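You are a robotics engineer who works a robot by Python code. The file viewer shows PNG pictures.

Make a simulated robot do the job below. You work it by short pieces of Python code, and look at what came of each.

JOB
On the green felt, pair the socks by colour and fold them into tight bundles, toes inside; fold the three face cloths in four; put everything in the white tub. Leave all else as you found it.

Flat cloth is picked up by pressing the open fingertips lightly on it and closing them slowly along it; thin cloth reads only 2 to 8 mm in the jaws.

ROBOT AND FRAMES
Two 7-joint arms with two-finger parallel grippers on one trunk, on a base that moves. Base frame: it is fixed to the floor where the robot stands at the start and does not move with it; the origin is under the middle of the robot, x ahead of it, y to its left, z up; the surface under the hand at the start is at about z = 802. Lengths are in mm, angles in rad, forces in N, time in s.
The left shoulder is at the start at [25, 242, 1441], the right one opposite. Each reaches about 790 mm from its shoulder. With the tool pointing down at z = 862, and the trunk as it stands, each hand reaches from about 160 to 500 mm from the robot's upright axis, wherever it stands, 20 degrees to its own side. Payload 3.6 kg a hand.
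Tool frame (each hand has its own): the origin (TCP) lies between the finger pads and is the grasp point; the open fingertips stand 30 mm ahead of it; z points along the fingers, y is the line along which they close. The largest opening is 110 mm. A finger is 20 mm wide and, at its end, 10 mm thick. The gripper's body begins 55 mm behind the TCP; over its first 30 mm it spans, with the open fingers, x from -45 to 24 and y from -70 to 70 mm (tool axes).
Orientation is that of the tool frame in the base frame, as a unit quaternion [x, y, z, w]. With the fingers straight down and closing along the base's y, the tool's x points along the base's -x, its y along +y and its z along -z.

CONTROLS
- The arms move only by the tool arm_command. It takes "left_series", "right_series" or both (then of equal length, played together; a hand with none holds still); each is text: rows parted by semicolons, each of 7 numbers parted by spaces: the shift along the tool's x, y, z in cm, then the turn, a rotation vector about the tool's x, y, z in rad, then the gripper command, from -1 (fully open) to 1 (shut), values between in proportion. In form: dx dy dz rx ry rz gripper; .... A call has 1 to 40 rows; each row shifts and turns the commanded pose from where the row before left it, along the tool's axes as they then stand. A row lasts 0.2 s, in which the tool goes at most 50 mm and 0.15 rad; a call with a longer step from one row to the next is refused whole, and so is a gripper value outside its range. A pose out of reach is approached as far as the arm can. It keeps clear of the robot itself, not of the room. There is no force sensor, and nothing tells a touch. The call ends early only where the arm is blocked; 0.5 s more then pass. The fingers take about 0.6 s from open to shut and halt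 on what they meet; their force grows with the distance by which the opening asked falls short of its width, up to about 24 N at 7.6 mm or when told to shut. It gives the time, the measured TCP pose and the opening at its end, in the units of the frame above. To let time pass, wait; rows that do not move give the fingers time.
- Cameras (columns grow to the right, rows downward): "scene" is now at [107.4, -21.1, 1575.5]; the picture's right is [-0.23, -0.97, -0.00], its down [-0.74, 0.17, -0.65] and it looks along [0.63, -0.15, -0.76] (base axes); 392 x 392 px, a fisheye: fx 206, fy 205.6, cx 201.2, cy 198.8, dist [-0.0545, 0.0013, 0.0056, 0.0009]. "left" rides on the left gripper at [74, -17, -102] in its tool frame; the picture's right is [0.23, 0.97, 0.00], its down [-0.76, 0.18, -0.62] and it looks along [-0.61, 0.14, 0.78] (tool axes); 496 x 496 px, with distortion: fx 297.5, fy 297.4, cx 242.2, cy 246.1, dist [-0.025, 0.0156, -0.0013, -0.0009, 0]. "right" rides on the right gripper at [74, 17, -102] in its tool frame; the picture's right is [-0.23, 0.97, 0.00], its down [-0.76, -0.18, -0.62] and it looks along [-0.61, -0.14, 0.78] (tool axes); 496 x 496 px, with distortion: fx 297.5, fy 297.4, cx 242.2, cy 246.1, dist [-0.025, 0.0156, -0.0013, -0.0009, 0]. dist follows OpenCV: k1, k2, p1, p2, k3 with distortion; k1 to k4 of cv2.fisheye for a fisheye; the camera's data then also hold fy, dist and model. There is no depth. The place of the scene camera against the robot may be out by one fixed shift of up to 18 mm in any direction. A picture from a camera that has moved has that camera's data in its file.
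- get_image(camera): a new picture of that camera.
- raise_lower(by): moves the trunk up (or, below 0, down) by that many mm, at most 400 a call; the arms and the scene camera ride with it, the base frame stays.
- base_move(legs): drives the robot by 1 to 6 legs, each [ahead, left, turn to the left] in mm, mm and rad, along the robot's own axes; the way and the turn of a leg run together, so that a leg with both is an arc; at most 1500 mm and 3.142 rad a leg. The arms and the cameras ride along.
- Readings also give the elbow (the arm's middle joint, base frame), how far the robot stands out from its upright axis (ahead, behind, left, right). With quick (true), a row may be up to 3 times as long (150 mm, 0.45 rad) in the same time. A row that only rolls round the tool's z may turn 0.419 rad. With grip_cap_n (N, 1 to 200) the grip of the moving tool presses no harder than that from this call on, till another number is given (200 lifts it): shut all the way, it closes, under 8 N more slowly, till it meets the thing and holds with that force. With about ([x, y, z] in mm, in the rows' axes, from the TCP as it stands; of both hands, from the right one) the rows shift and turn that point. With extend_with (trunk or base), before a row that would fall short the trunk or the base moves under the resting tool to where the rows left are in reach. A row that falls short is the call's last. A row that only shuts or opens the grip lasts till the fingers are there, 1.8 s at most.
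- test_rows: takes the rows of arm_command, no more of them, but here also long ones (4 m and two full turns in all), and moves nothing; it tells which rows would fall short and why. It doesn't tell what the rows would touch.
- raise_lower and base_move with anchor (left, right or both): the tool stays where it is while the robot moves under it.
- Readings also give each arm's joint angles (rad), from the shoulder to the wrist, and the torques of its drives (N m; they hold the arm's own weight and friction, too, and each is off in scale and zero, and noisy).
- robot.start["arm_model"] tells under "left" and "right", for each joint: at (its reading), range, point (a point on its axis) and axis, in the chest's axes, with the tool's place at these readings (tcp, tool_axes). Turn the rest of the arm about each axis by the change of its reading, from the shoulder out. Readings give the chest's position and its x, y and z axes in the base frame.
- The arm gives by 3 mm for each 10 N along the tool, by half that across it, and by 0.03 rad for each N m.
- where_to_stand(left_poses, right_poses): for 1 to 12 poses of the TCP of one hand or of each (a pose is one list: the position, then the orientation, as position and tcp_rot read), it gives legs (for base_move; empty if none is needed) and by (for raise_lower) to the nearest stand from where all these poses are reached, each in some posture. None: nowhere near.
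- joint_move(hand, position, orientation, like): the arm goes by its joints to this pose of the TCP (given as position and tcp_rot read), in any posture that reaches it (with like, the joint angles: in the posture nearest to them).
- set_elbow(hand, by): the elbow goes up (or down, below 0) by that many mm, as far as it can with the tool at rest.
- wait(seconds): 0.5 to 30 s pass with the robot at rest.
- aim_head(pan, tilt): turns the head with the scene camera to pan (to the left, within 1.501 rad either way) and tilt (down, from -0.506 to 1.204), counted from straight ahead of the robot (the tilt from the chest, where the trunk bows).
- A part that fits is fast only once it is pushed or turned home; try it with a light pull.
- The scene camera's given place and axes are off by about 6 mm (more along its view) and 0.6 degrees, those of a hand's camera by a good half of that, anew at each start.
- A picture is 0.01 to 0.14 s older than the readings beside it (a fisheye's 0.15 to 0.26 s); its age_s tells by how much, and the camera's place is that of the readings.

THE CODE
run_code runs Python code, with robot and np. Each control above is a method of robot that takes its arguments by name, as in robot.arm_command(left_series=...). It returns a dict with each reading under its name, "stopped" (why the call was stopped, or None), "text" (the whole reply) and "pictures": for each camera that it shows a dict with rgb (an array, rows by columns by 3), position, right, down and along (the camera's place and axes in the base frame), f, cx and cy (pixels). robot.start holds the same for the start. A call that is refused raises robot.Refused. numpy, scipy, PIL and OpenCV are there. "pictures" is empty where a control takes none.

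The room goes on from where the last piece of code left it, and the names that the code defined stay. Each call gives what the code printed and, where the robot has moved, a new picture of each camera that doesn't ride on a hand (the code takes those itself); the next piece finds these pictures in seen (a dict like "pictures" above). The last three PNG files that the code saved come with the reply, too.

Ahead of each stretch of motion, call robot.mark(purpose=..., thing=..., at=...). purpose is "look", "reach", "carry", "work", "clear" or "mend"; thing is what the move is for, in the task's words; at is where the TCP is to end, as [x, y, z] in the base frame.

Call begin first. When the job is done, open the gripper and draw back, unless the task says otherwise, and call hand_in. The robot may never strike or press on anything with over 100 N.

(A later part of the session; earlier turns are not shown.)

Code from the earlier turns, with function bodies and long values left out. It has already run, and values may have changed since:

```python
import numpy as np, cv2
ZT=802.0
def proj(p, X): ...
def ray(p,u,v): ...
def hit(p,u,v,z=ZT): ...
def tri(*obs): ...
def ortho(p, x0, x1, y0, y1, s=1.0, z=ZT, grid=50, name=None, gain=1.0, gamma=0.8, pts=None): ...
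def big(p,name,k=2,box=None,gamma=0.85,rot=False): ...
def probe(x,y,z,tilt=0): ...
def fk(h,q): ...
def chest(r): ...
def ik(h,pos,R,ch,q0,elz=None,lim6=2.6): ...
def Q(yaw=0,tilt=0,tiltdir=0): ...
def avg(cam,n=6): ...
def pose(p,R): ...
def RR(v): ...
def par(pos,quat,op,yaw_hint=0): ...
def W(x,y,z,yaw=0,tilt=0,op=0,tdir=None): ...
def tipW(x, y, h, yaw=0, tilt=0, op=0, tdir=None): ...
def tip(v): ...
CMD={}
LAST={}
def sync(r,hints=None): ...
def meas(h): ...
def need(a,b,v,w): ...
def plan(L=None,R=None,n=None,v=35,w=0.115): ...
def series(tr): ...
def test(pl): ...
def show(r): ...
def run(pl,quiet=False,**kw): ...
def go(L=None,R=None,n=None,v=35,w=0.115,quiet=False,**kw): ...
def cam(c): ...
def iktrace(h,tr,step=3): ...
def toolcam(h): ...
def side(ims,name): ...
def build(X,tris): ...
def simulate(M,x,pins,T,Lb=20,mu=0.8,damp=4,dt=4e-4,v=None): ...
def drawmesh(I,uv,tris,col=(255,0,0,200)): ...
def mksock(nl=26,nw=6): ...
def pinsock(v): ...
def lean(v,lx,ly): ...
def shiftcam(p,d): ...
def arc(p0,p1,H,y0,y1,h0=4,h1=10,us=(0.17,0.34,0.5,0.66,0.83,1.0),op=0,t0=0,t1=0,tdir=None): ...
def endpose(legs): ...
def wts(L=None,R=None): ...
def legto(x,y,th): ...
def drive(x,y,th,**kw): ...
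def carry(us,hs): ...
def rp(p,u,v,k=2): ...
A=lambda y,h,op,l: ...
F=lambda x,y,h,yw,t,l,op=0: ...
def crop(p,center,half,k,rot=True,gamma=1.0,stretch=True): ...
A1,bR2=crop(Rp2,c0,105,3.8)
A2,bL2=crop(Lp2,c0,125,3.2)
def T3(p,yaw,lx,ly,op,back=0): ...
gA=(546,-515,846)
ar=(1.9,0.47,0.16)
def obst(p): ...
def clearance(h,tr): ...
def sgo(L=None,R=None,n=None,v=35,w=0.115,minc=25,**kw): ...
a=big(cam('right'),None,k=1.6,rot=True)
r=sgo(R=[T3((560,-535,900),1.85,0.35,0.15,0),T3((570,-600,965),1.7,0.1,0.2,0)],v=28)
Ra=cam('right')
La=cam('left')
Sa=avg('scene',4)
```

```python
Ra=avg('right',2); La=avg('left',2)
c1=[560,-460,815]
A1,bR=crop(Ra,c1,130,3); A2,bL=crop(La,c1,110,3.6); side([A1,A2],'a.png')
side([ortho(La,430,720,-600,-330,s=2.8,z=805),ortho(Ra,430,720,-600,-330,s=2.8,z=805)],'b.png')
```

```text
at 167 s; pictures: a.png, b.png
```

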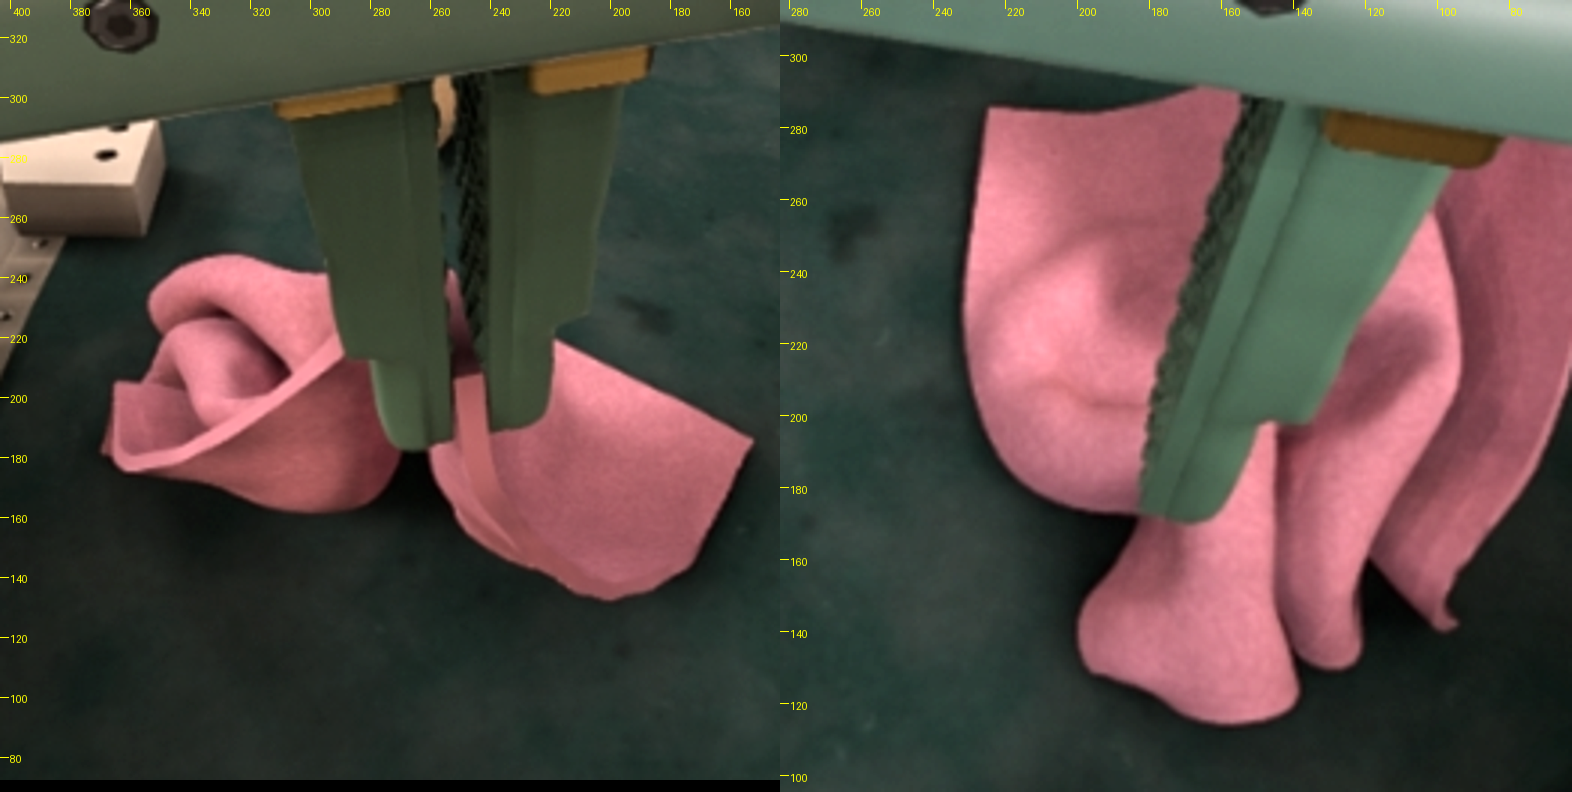

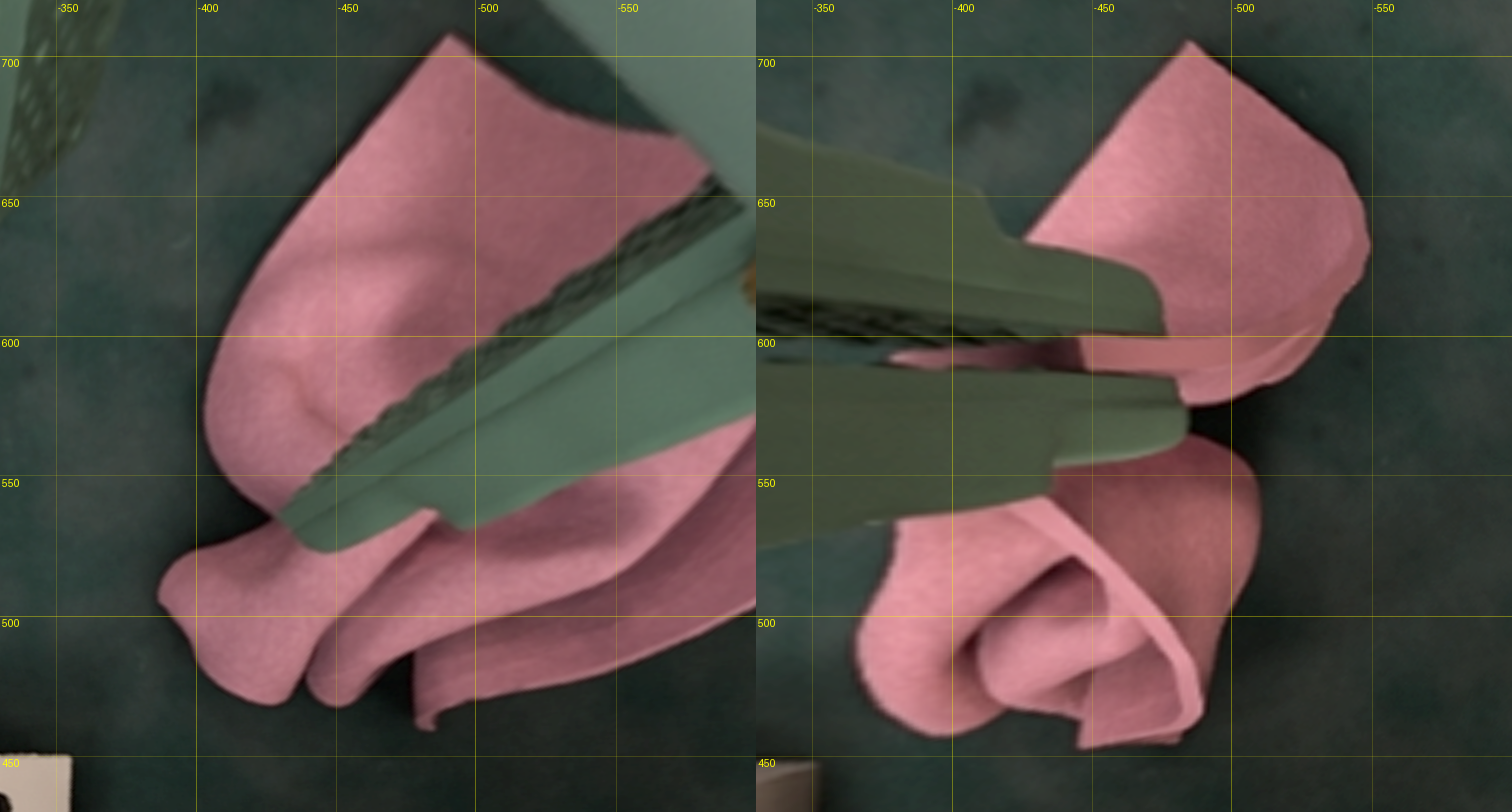

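```python
print('C',tri(bR(752,440),bL(989-780,108)))
for a in [(115,383),(125,468),(103,452)]:
    for b in [(1457,625),(1445,597),(1440,630),(1370,558)]:
        X_,e=tri(bR(*a),bL(b[0]-780,b[1])); print(a,b,X_,round(e[0],1))
Sa=avg('scene',8)
A3,bS=crop(Sa,[480,-470,820],28,14,rot=False); A4,_=crop(Ra,[480,-470,820],45,8.7); side([A3,A4],'a.png')
```

```text
C (array([ 703.36, -487.42,  808.86]), [0.6982628103026497, 0.6982628103026334])
(115, 383) (1457, 625) [ 460.13 -469.05  829.62] 1.5
(115, 383) (1445, 597) [ 464.13 -471.4   832.59] 1.4
(115, 383) (1440, 630) [ 460.46 -466.25  826.78] 0.2
(115, 383) (1370, 558) [ 473.32 -467.08  830.64] 11.5
(125, 468) (1457, 625) [ 461.42 -485.73  801.82] 2.2
(125, 468) (1445, 597) [ 465.78 -488.07  805.47] 1.0
(125, 468) (1440, 630) [ 461.79 -482.86  798.36] 0.7
(125, 468) (1370, 558) [ 475.87 -483.46  803.18] 12.1
(103, 452) (1457, 625) [ 457.9  -482.84  808.45] 1.3
(103, 452) (1445, 597) [ 462.24 -485.17  812.06] 4.4
(103, 452) (1440, 630) [ 458.23 -479.99  805.2 ] 2.8
(103, 452) (1370, 558) [ 472.16 -480.66  810.34] 15.3
at 167 s; pictures: a.png
```

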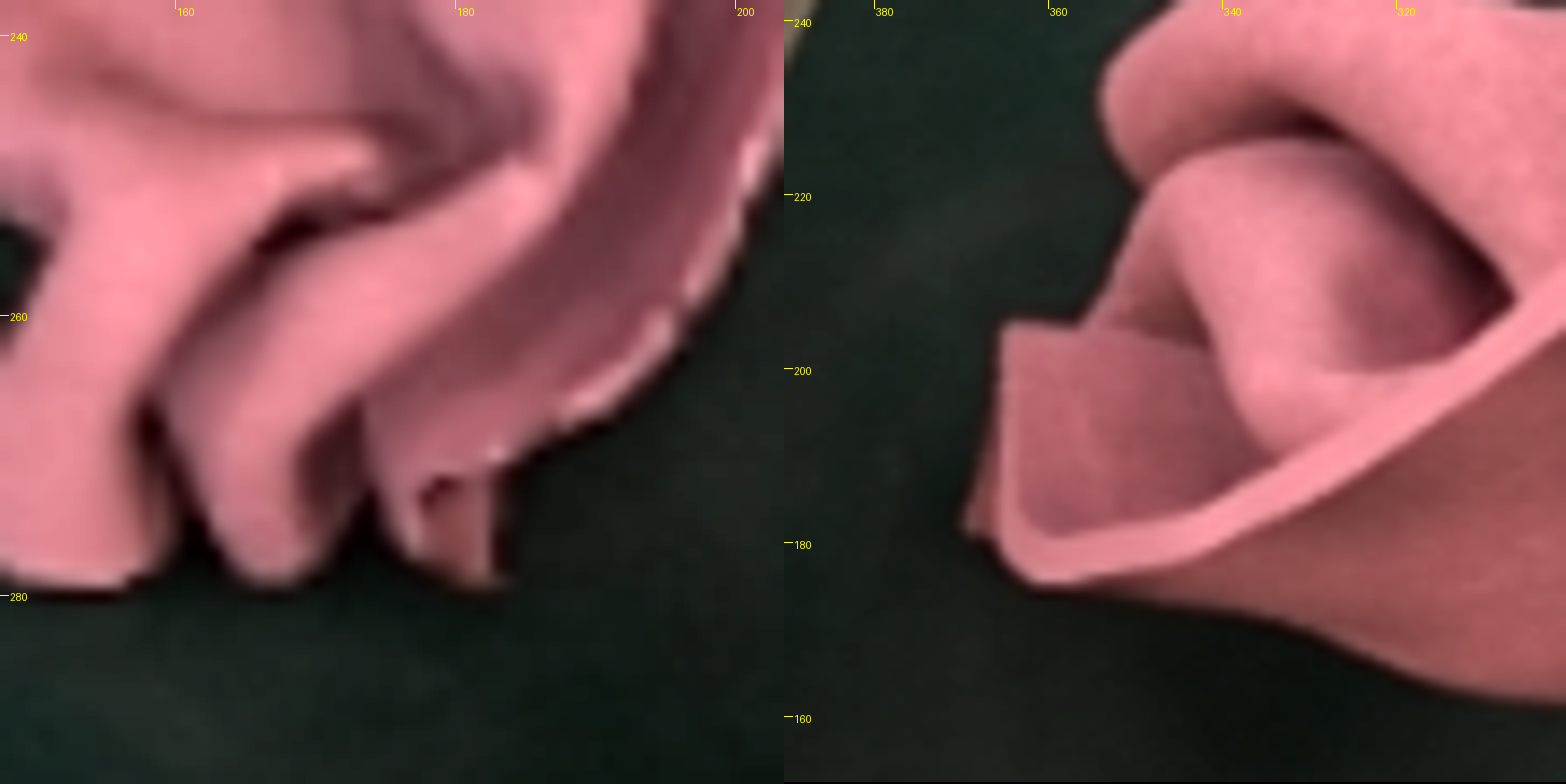

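```python
def pin(c,d,s,h,yaw,op,l=0.05,tilt=0):
    # corner c, outward unit direction d; centre s mm inside the corner; outer finger lowered by lean l
    d=np.array(d)/np.linalg.norm(d); p=np.array(c[:2])-s*d
    return lean(tipW(p[0],p[1],h,yaw,tilt,op),-l*d[0],-l*d[1])
C_=(703,-487); dC=(0.99,0.11); yw=-1.46
robot.mark(purpose="reach",thing="pink cloth's second corner",at=[690,-488,833])
r=sgo(L=[tipW(660,-430,110,-1.3,0,46),pin(C_,dC,12,22,yw,42),pin(C_,dC,12,0,yw,42)],n=[None,None,3])
a=big(cam('left'),None,k=1.6,rot=True); a.save('a.png')
```

```text
13 rows: every row is in reach
left arm clearance (117, 13, array([ 702., -487., 1022.]))
left meas [ 693.2  -488.7   834.5    -1.46   -0.05   -0.     42.6 ] err [ 0.64 -0.54  2.54  0.   -0.    0.  ] q [1.417, -0.119, -1.25, 0.745, 1.742, -1.927, 0.01] el [491.4, -289.6, 1043.6]
right meas [ 567.8 -604.2  994.9    1.7    0.1    0.2    4.1] err [ 0.78  1.75  0.65  0.    0.   -0.  ] q [1.885, 0.768, -1.583, 2.025, 2.15, -1.648, 0.021] el [424.6, -901.4, 1168.1]
['clock: 170.2', "left joints allow a turn about the tool's z of: [2.967, -2.967]"] stopped None
at 170 s; pictures: scene, a.png
```

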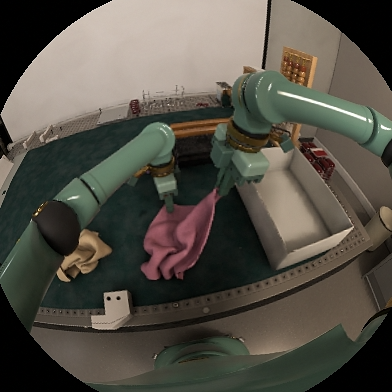

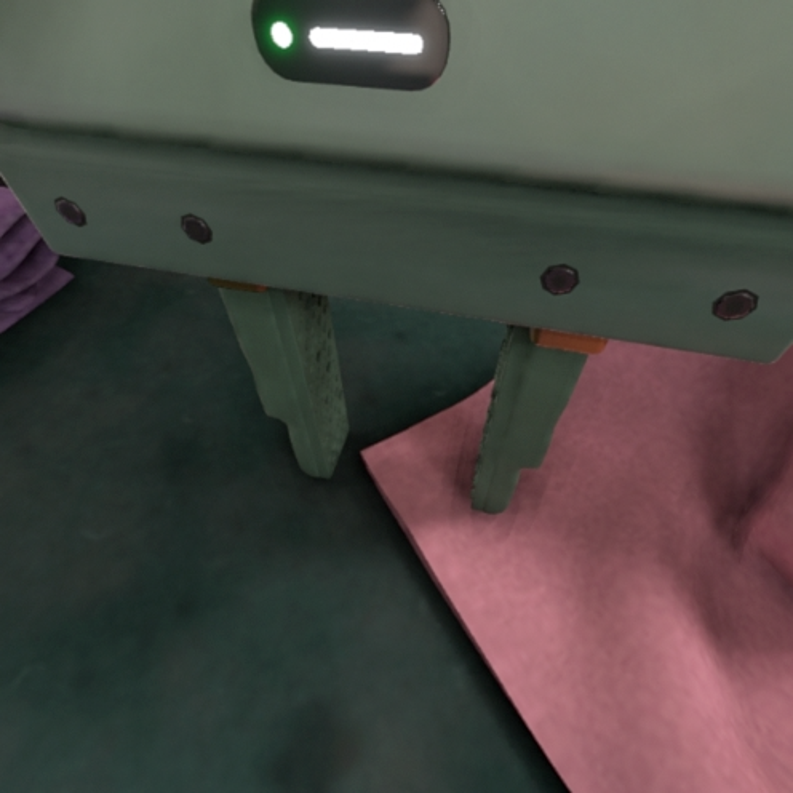

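```python
r=go(L=[pin(C_,dC,22,0.8,yw,0,l=0.03),pin(C_,dC,22,2.5,yw,0,l=0.03)],n=[5,1])
a=big(cam('left'),None,k=2,rot=True); a.save('a.png')
```

```text
left meas [ 680.8  -489.7   835.4    -1.46   -0.03   -0.      4.1 ] err [-1.23 -0.37  0.91 -0.    0.    0.  ] q [1.398, -0.068, -1.265, 0.885, 1.744, -1.946, 0.101] el [490.3, -272.2, 1036.9]
right meas [ 567.9 -604.   994.7    1.7    0.1    0.2    4.1] err [ 0.88  1.95  0.45  0.    0.   -0.  ] q [1.885, 0.768, -1.583, 2.025, 2.15, -1.648, 0.021] el [424.6, -901.4, 1168.1]
['clock: 171.6', "left joints allow a turn about the tool's z of: [2.967, -2.967]"] stopped None
at 172 s; pictures: scene, a.png
```

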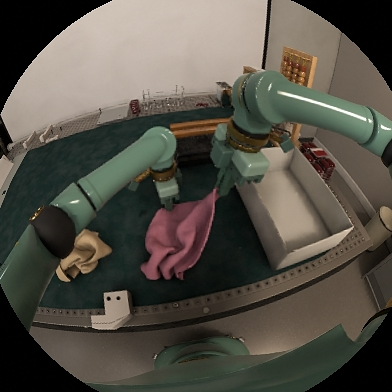

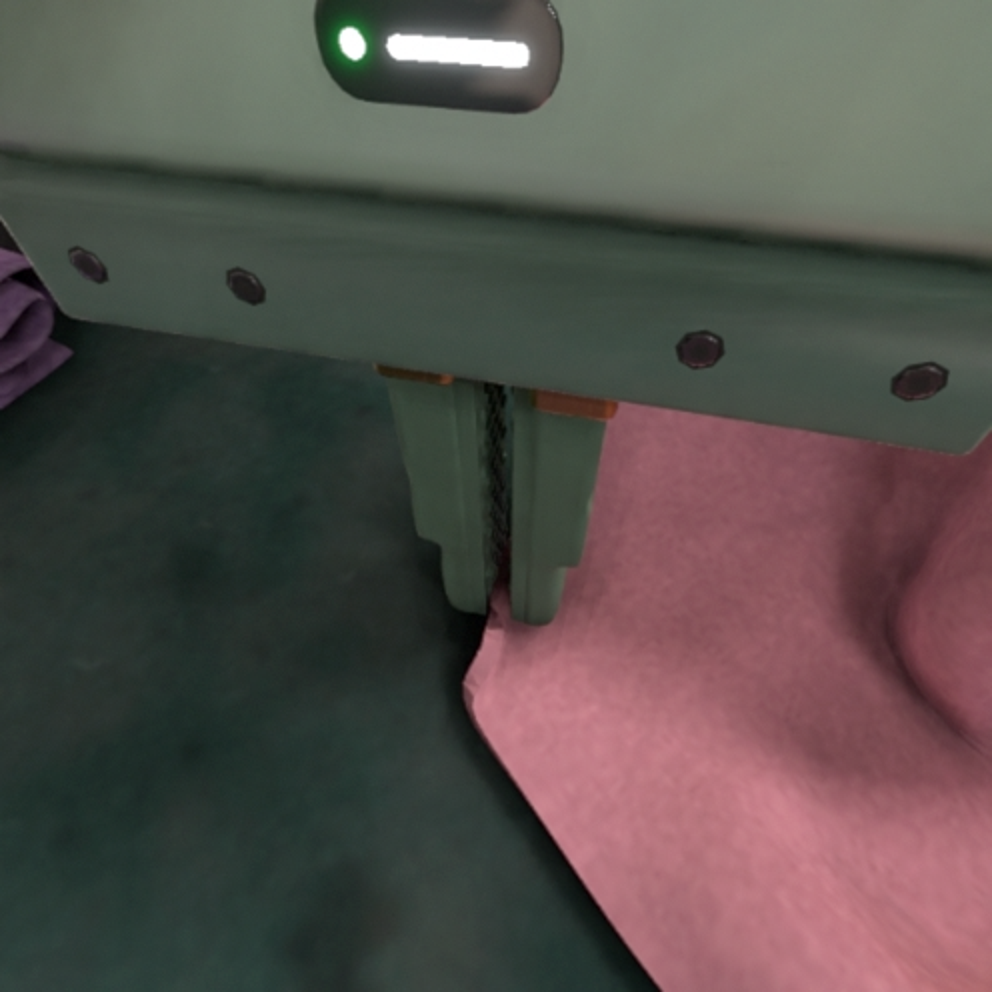

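```python
robot.mark(purpose="work",thing="pink cloth: spread by two corners",at=[600,-470,1140])
Lw=[T3((672,-455,870),-1.48,0,-0.1,0),T3((645,-385,975),-1.52,0,-0.25,0),T3((615,-358,1065),-1.57,0,-0.35,0),T3((600,-350,1110),-1.57,0,-0.4,0)]
Rw=[T3((574,-602,985),2.2,0.08,0.22,0),T3((583,-600,1030),3.1,0.03,0.3,0),T3((594,-592,1085),4.0,0,0.36,0),T3((600,-585,1110),4.6,0,0.4,0)]
pl=plan(L=Lw,R=Rw,w=0.135); test(pl); iktrace('right',pl['right'],6); iktrace('left',pl['left'],9)
```

```text
23 rows: every row is in reach
0 [ 567.02 -605.95  994.25    1.7 ] [ 1.88  0.78 -1.58  2.03  2.15 -1.65  0.02] err 0.0 el [ 422. -904. 1168.]
6 [ 574.36 -608.7  1025.78    2.46] [ 1.83  0.77 -1.42  1.96  2.29 -1.8  -0.72] err 0.0 el [ 424. -903. 1159.]
12 [ 583.77 -608.64 1066.07    3.23] [ 1.77  0.74 -1.23  1.85  2.44 -1.97 -1.46] err 0.0 el [ 431. -895. 1150.]
18 [ 594.   -602.57 1113.08    4.  ] [ 1.74  0.64 -1.04  1.73  2.59 -2.2  -2.1 ] err 0.0 el [ 447. -874. 1148.]
23 [ 600.   -596.68 1137.63    4.6 ] [ 1.69  0.56 -0.88  1.66  2.66 -2.38 -2.57] err 0.0 el [ 460. -854. 1138.]
0 [ 682.03 -489.33  834.49   -1.46] [ 1.4  -0.07 -1.27  0.88  1.74 -1.94  0.1 ] err 0.0 el [ 494. -274. 1036.]
9 [ 653.28 -394.51  975.79   -1.51] [ 1.52  0.41 -1.15  1.54  2.14 -2.09  0.31] err 0.0 el [ 498. -124. 1080.]
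18 [ 615.   -347.71 1093.18   -1.57] [ 1.71  0.62 -1.06  1.71  2.49 -2.15  0.35] err 0.0 el [ 479.  -65. 1138.]
23 [ 600.   -338.32 1137.63   -1.57] [ 1.8   0.66 -1.04  1.72  2.61 -2.16  0.38] err 0.0 el [ 471.  -53. 1162.]
at 172 s; pictures: scene
```

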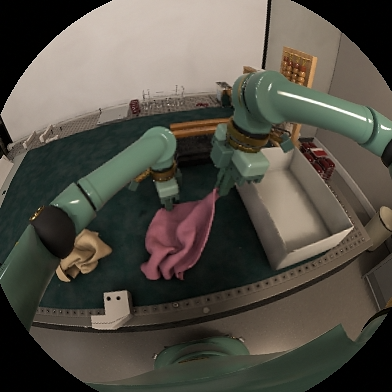

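```python
r=sgo(L=Lw,R=Rw,w=0.135)
Sa=avg('scene',4); La=cam('left'); Ra=cam('right')
side([big(La,None,k=1.6,rot=True),big(Ra,None,k=1.6,rot=True)],'a.png'); big(Sa,'b.png',k=3)
```

```text
23 rows: every row is in reach
left arm clearance (119, 0, array([ 688., -489., 1024.]))
right arm clearance (173, 23, array([ 351., -792., 1138.]))
left meas [ 598.9  -337.3  1139.4    -1.57   -0.     -0.4     4.  ] err [-1.1   1.02  1.77 -0.   -0.   -0.  ] q [1.794, 0.656, -1.026, 1.719, 2.628, -2.183, 0.396] el [471.1, -51.2, 1159.2]
right meas [ 599.7 -596.4 1136.4    4.6    0.     0.4    4.1] err [-0.3   0.28 -1.23 -0.    0.   -0.  ] q [1.702, 0.555, -0.892, 1.653, 2.665, -2.375, -2.567] el [458.1, -855.4, 1141.6]
['clock: 176.9', "left joints allow a turn about the tool's z of: [3.84, -3.316]", "right joints allow a turn about the tool's z of: [6.283, -0.698]"] stopped None
at 178 s; pictures: scene, a.png, b.png
```

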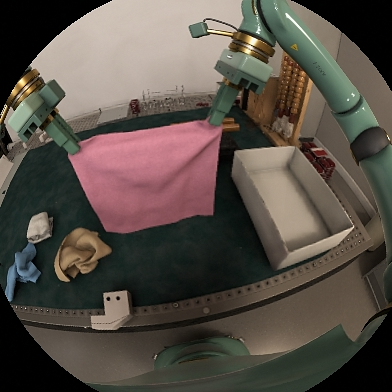

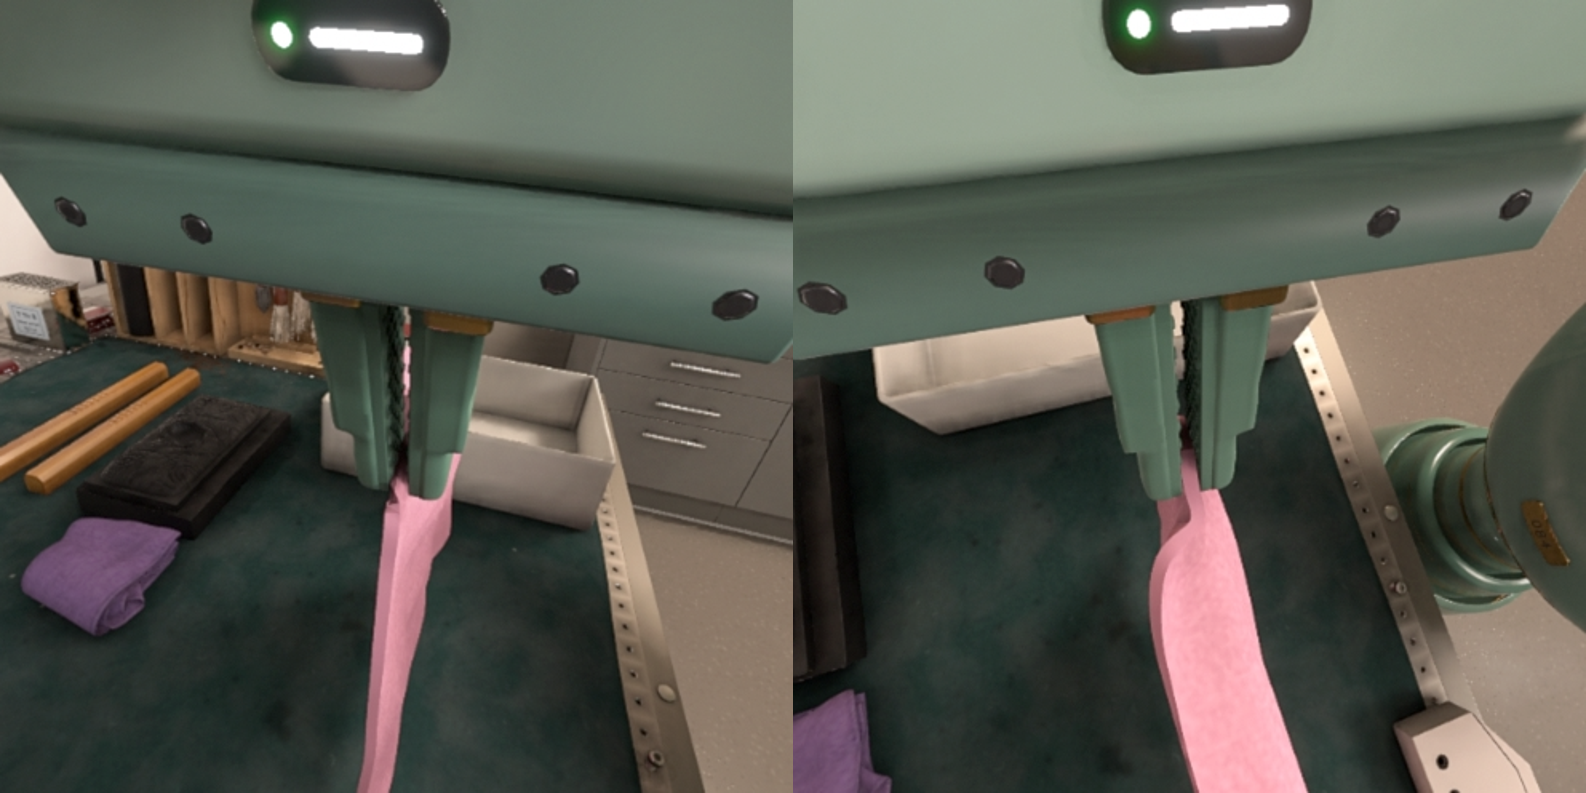

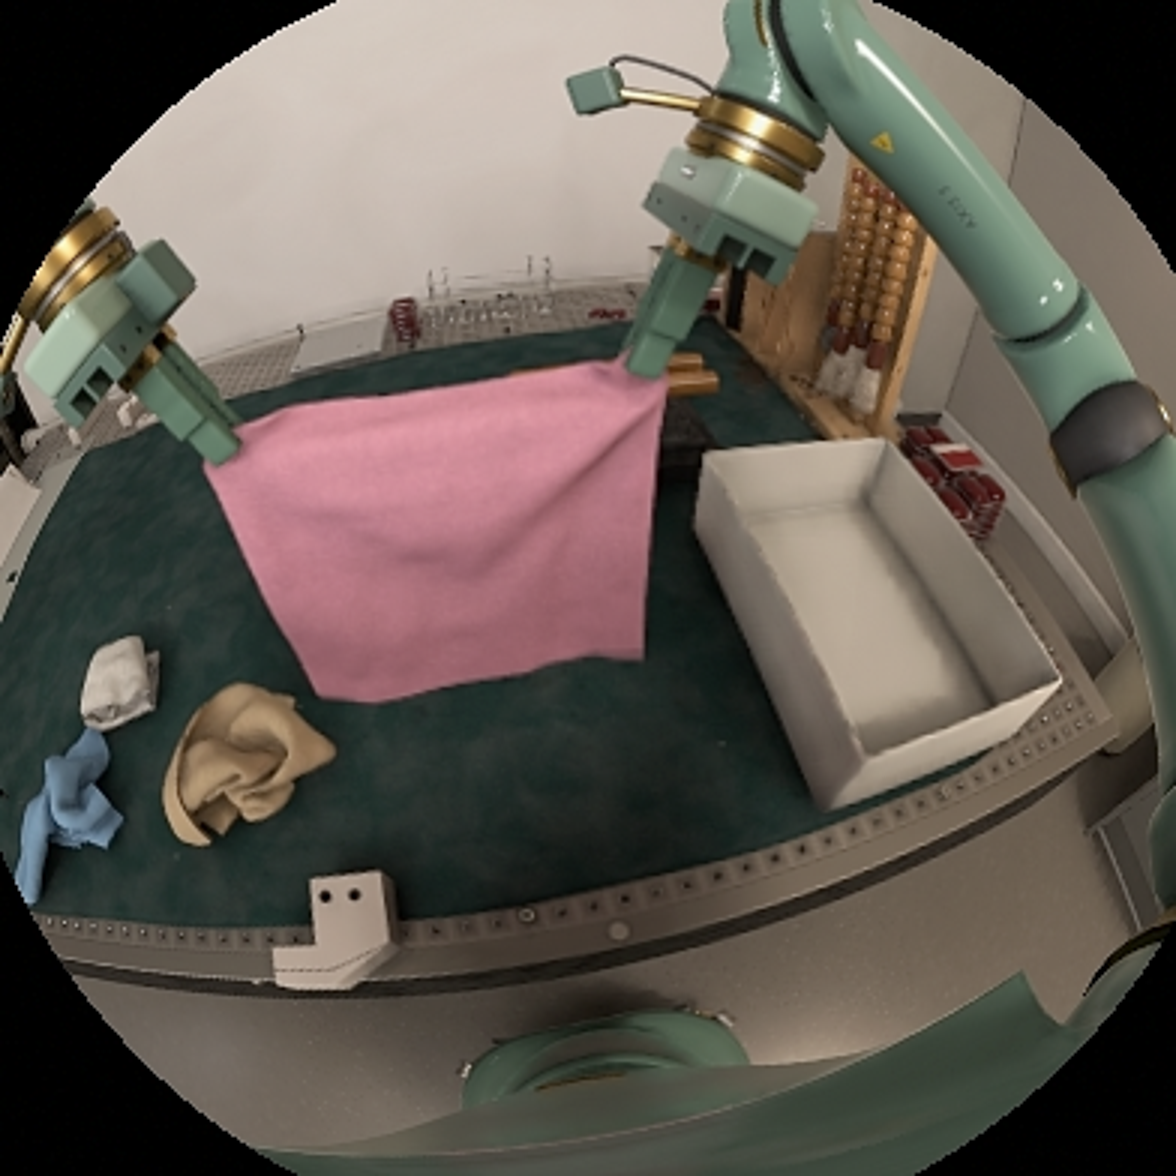

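```python
SOFF=np.array([11,-6,0.])
def hitx(p,u,v,x):
    d=ray(p,u,v); o=np.asarray(p['position']); return o+d*(x-o[0])/d[0]
Ss=shiftcam(Sa,SOFF)
for nm,(u,v) in dict(BL=(318,697),BM=(480,681),BR=(643,660),TL=(204,464),TR=(667,380),tipL=(226,460),tipR=(645,378),TM=(450,388),ML=(262,585),MR=(651,520)).items():
    print(nm,hitx(Ss,u/3-0.33,v/3-0.33,600))
print(tip(meas('left')),tip(meas('right')))
```

```text
BL [ 600.   -316.57  858.65]
BM [ 600.   -456.84  836.27]
BR [ 600.   -601.23  814.9 ]
TL [ 600.   -329.24 1102.51]
TR [ 600.   -602.75 1095.05]
tipL [ 600.   -344.05 1100.55]
tipR [ 600.   -589.31 1098.02]
TM [ 600.   -480.9  1110.41]
ML [ 600.   -327.09  998.13]
MR [ 600.   -598.54  984.81]
[ 598.78 -348.98 1111.77] [ 599.75 -584.78 1108.74]
at 178 s; pictures: none, as the robot has not moved
```

```python
def both(x,h,yl,yr,ln,lx=0,op=0,yawL=-1.57,yawR=4.65,dxr=0):
    return T3((x,yl,ZT+h),yawL,lx,-ln,op),T3((x+dxr,yr,ZT+h),yawR,lx,ln,op)
def seq(rows,**k):
    ab=[both(*r_,**k) for r_ in rows]; return [a for a,b in ab],[b for a,b in ab]
yl,yr=-356,-599
robot.mark(purpose="work",thing="pink cloth: first fold",at=[700,-478,950])
Lw,Rw=seq([(530,308,yl,yr,0.4,0.1),(485,290,yl,yr,0.4,0.2),(500,262,yl,yr,0.4,0.2),(555,235,yl,yr,0.38,0.1),(630,180,yl,yr,0.33,0),(705,118,yl,yr,0.28,-0.05)])
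r=sgo(L=Lw,R=Rw,v=26,n=[3,4,3,None,None,None])
Sa=avg('scene',4); La=cam('left'); Ra=cam('right')
side([big(La,None,k=1.6,rot=True),big(Ra,None,k=1.6,rot=True)],'a.png')
side([ortho(shiftcam(Sa,SOFF),430,780,-660,-290,s=2.1,z=806),ortho(La,430,780,-660,-290,s=2.1,z=806)],'b.png')
```

```text
21 rows: every row is in reach
left arm clearance (155, 21, array([ 494., -124., 1060.]))
right arm clearance (49, 21, array([ 469., -760., 1014.]))
left meas [ 705.8  -349.    949.9    -1.57   -0.05   -0.28    4.5 ] err [-0.68 -1.29  1.11 -0.    0.    0.  ] q [1.452, 0.41, -1.033, 1.267, 2.114, -2.091, -0.058] el [491.1, -127.1, 1061.8]
right meas [ 706.7  -608.2   947.2     4.65   -0.05    0.28    4.1 ] err [ 0.22 -0.91 -1.59  0.    0.    0.  ] q [1.271, 0.199, -0.548, 1.182, 2.028, -2.604, -3.019] el [465.3, -755.4, 1014.5]
['clock: 183.2', "left joints allow a turn about the tool's z of: [3.316, -3.665]", "right joints allow a turn about the tool's z of: [6.283, 0.0]"] stopped None
at 183 s; pictures: scene, a.png, b.png
```

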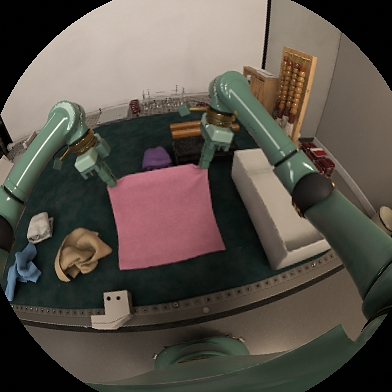

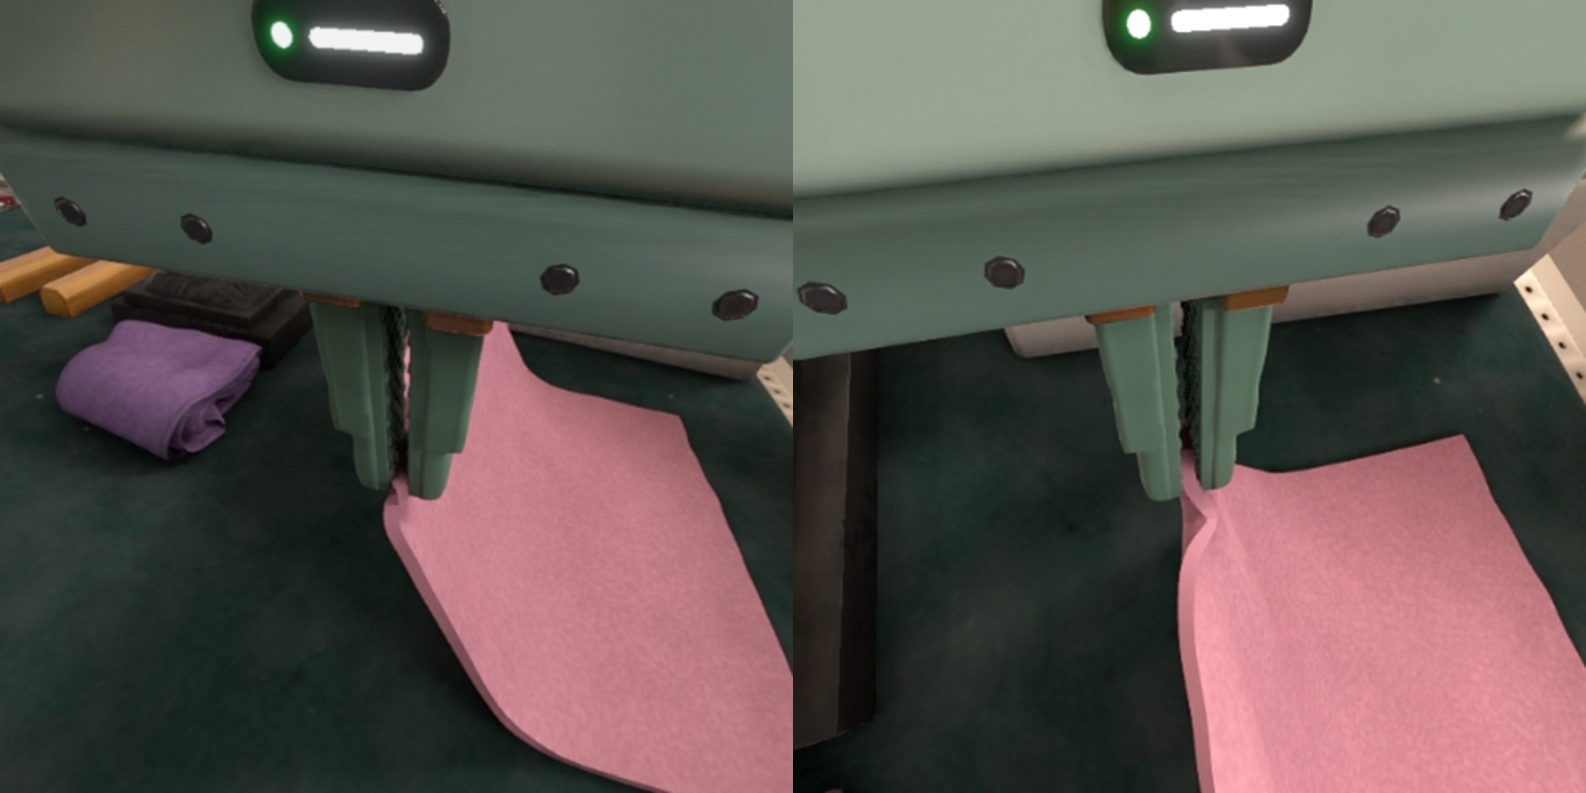

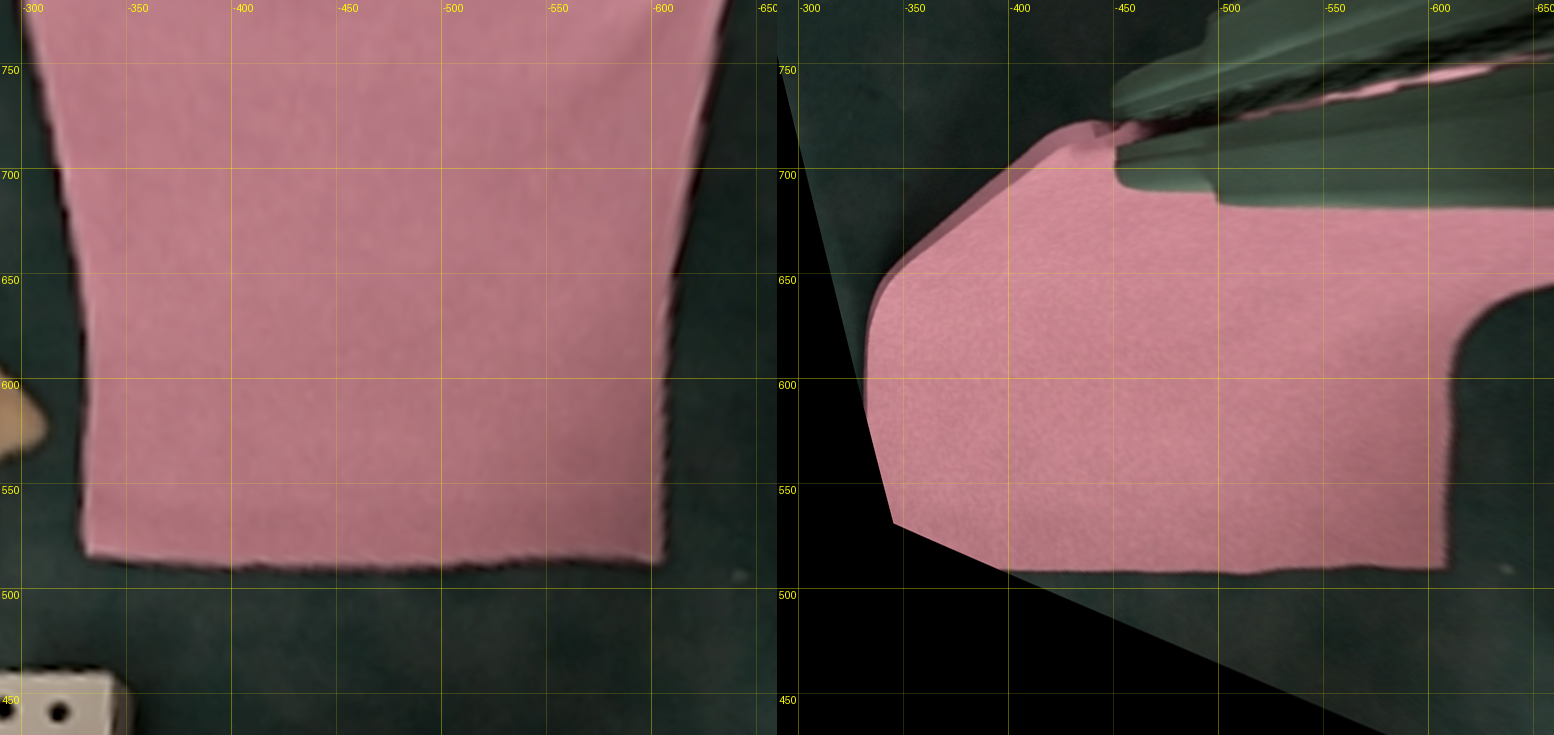

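```python
q=np.array(LAST['right_joint angles']); ch=chest(LAST)
for yw in [4.65,4.3]:
  for v_ in [both(705,118,yl,yr,0.28,-0.05,yawR=yw)[1],both(516,12,-347,-592,0.2,0.4,yawR=yw)[1]]:
    for ez in [1010,1080,1150]:
        print(yw,v_[:3],*ik('right',v_[:3],RR(v_),ch,q,ez))
```

```text
4.65 [ 706.48 -607.29  948.79] [ 1.27  0.21 -0.57  1.21  2.05 -2.6  -2.97] 6.765733971127245 [ 467.14 -758.93 1015.17]
4.65 [ 706.48 -607.29  948.79] [ 1.27  0.21 -0.57  1.21  2.05 -2.6  -2.97] 6.766275028827624 [ 467.2  -758.93 1015.31]
4.65 [ 706.48 -607.29  948.79] [ 1.27  0.21 -0.57  1.21  2.05 -2.6  -2.97] 6.768086900042756 [ 467.26 -758.94 1015.45]
4.65 [ 504.4  -597.8   841.05] [ 1.15  0.84 -1.43  2.36  1.18 -1.65 -2.68] 3.9362976488171504e-13 [ 369.27 -917.46 1010.  ]
4.65 [ 504.4  -597.8   841.05] [ 1.54  0.82 -1.85  2.36  1.12 -1.42 -2.55] 1.9199046695008936e-13 [ 404.77 -914.87 1080.  ]
4.65 [ 504.4  -597.8   841.05] [ 1.87  0.7  -2.22  2.36  1.02 -1.19 -2.38] 1.7551129539489978e-13 [ 434.24 -889.26 1150.  ]
4.3 [ 706.48 -607.29  948.79] [ 1.27  0.2  -0.55  1.18  2.02 -2.6  -2.67] 0.006983599057146651 [ 468.03 -754.43 1015.1 ]
4.3 [ 706.48 -607.29  948.79] [ 1.52  0.41 -1.14  1.18  2.16 -2.02 -2.94] 2.619671085111026e-13 [ 473.02 -808.94 1080.  ]
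4.3 [ 706.48 -607.29  948.79] [ 1.56  0.43 -1.22  1.18  2.19 -1.96 -2.97] 0.1390717419389363 [ 473.47 -812.76 1090.29]
4.3 [ 504.4  -597.8   841.05] [ 1.15  0.84 -1.43  2.36  1.18 -1.65 -2.33] 1.4028147955630474e-13 [ 369.28 -917.44 1010.  ]
4.3 [ 504.4  -597.8   841.05] [ 1.54  0.82 -1.85  2.36  1.12 -1.42 -2.2 ] 3.2678471113207136e-13 [ 404.79 -914.85 1080.  ]
4.3 [ 504.4  -597.8   841.05] [ 1.87  0.7  -2.22  2.36  1.02 -1.19 -2.03] 6.9427409312948425e-12 [ 434.26 -889.24 1150.  ]
at 183 s; pictures: none, as the robot has not moved
```

```python
Lw,Rw=seq([(650,128,-351,-595,0.26,0.05)],yawR=4.25)
r=sgo(L=Lw,R=Rw,v=26,quiet=True)
r=robot.set_elbow(hand='right',by=140); keep=dict(CMD); LAST.update(r); show(r)
Lw,Rw=seq([(595,108,-348,-593,0.24,0.18),(550,66,-347,-592,0.22,0.32),(522,22,-347,-592,0.2,0.4)],yawR=4.4)
r=sgo(L=Lw,R=Rw,v=24)
Sa=avg('scene',4); La=cam('left'); Ra=cam('right')
side([big(La,None,k=1.6,rot=True),big(Ra,None,k=1.6,rot=True)],'a.png')
side([ortho(shiftcam(Sa,SOFF),430,780,-660,-290,s=2.1,z=808),ortho(La,430,780,-660,-290,s=2.1,z=808)],'b.png')
```

```text
4 rows: every row is in reach
left arm clearance (150, 4, array([ 470.,  -76., 1055.]))
right arm clearance (37, 4, array([ 444., -812., 1002.]))
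left meas [ 649.5  -342.4   958.7    -1.57    0.05   -0.26    4.5 ] err [ 0.98  0.89 -0.25 -0.   -0.   -0.  ] q [1.412, 0.583, -1.058, 1.691, 2.075, -2.032, 0.145] el [470.7, -73.8, 1055.1]
right meas [ 648.9  -601.7   959.6     4.25    0.05    0.26    4.1 ] err [ 0.38  1.01  0.65  0.   -0.   -0.  ] q [1.758, 0.635, -1.545, 1.627, 2.159, -1.618, -2.82] el [448.3, -870.7, 1137.0]
['clock: 186.5'] stopped None
9 rows: every row is in reach
left arm clearance (66, 9, array([389., -24., 971.]))
right arm clearance (65, 9, array([ 429., -691., 1030.]))
left meas [ 511.4  -341.2   852.8    -1.58    0.4    -0.21    4.  ] err [ 1.   -0.    1.75 -0.01 -0.   -0.01] q [0.949, 0.768, -1.182, 2.391, 1.257, -1.897, 0.461] el [386.2, -22.7, 969.9]
right meas [ 508.9 -597.9  852.     4.4    0.4    0.2    4. ] err [-1.5  -0.1   0.95  0.    0.   -0.  ] q [1.464, 0.836, -1.717, 2.367, 1.19, -1.503, -2.346] el [399.0, -920.2, 1067.0]
['clock: 189.4', "left joints allow a turn about the tool's z of: [3.665, -3.142]", "right joints allow a turn about the tool's z of: [6.109, -0.698]"] stopped None
at 189 s; pictures: scene, a.png, b.png
```

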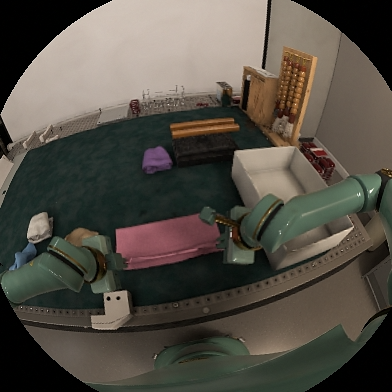

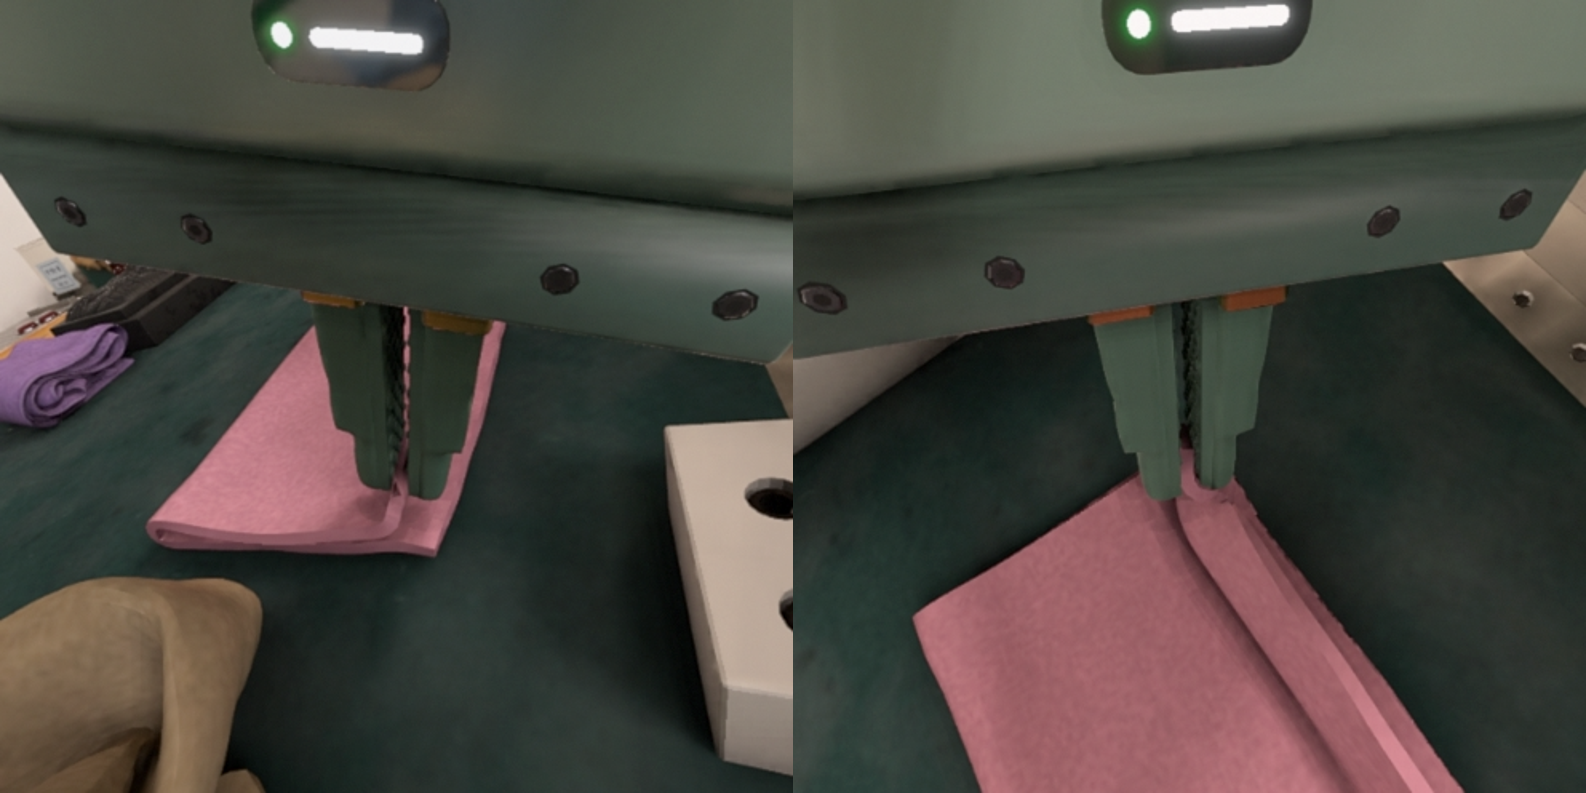

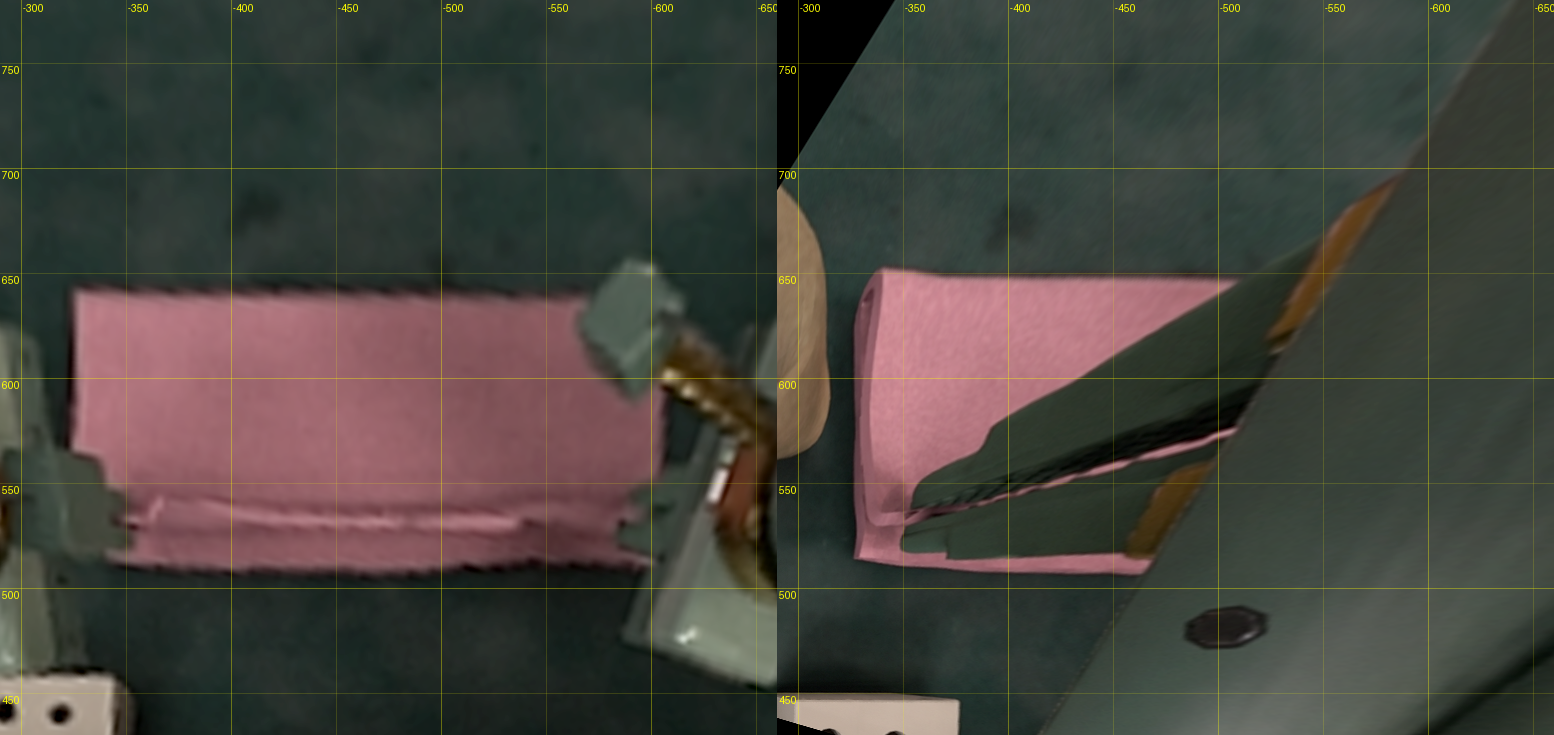

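```python
robot.mark(purpose="clear",thing="pink cloth",at=[540,-480,930])
Lw,Rw=seq([(517,15,-347,-592,0.2,0.4)],yawR=4.4)
L2,R2=seq([(505,15,-345,-594,0.2,0.38),(497,50,-338,-598,0.15,0.3)],yawR=4.4,op=28)
Lw+=L2+[tipW(490,-230,140,-1.1,0,45),tipW(490,-110,185,-0.7,0,60)]
Rw+=R2+[tipW(540,-550,110,3.9,0,36),tipW(570,-430,110,3.3,0,42)]
r=sgo(L=Lw,R=Rw,n=[1,2,2,None,None])
Sa=avg('scene',4); La=cam('left'); Ra=cam('right')
side([big(La,None,k=1.6,rot=True),big(Ra,None,k=1.6,rot=True)],'a.png')
side([ortho(shiftcam(Sa,SOFF),430,780,-660,-290,s=2.1,z=808),ortho(Ra,430,780,-660,-290,s=2.1,z=808)],'b.png')
```

```text
17 rows: every row is in reach
left arm clearance (59, 2, array([379., -23., 964.]))
right arm clearance (59, 1, array([ 425., -691., 1024.]))
left meas [ 492.  -108.4 1016.6   -0.7    0.     0.    59.6] err [ 2.   1.6 -0.4 -0.   0.   0. ] q [1.651, 1.422, -1.194, 2.239, 2.525, -2.241, 0.962] el [285.5, 84.8, 1138.6]
right meas [ 571.4  -428.3   939.8     3.3    -0.01   -0.     41.6 ] err [ 1.4   1.7  -2.2  -0.   -0.01 -0.  ] q [1.941, 0.065, -1.805, 1.543, 2.25, -1.63, -1.408] el [498.4, -700.2, 1186.7]
['clock: 193.8', "left joints allow a turn about the tool's z of: [4.363, -2.094]", "right joints allow a turn about the tool's z of: [5.061, -2.269]"] stopped None
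at 194 s; pictures: scene, a.png, b.png
```

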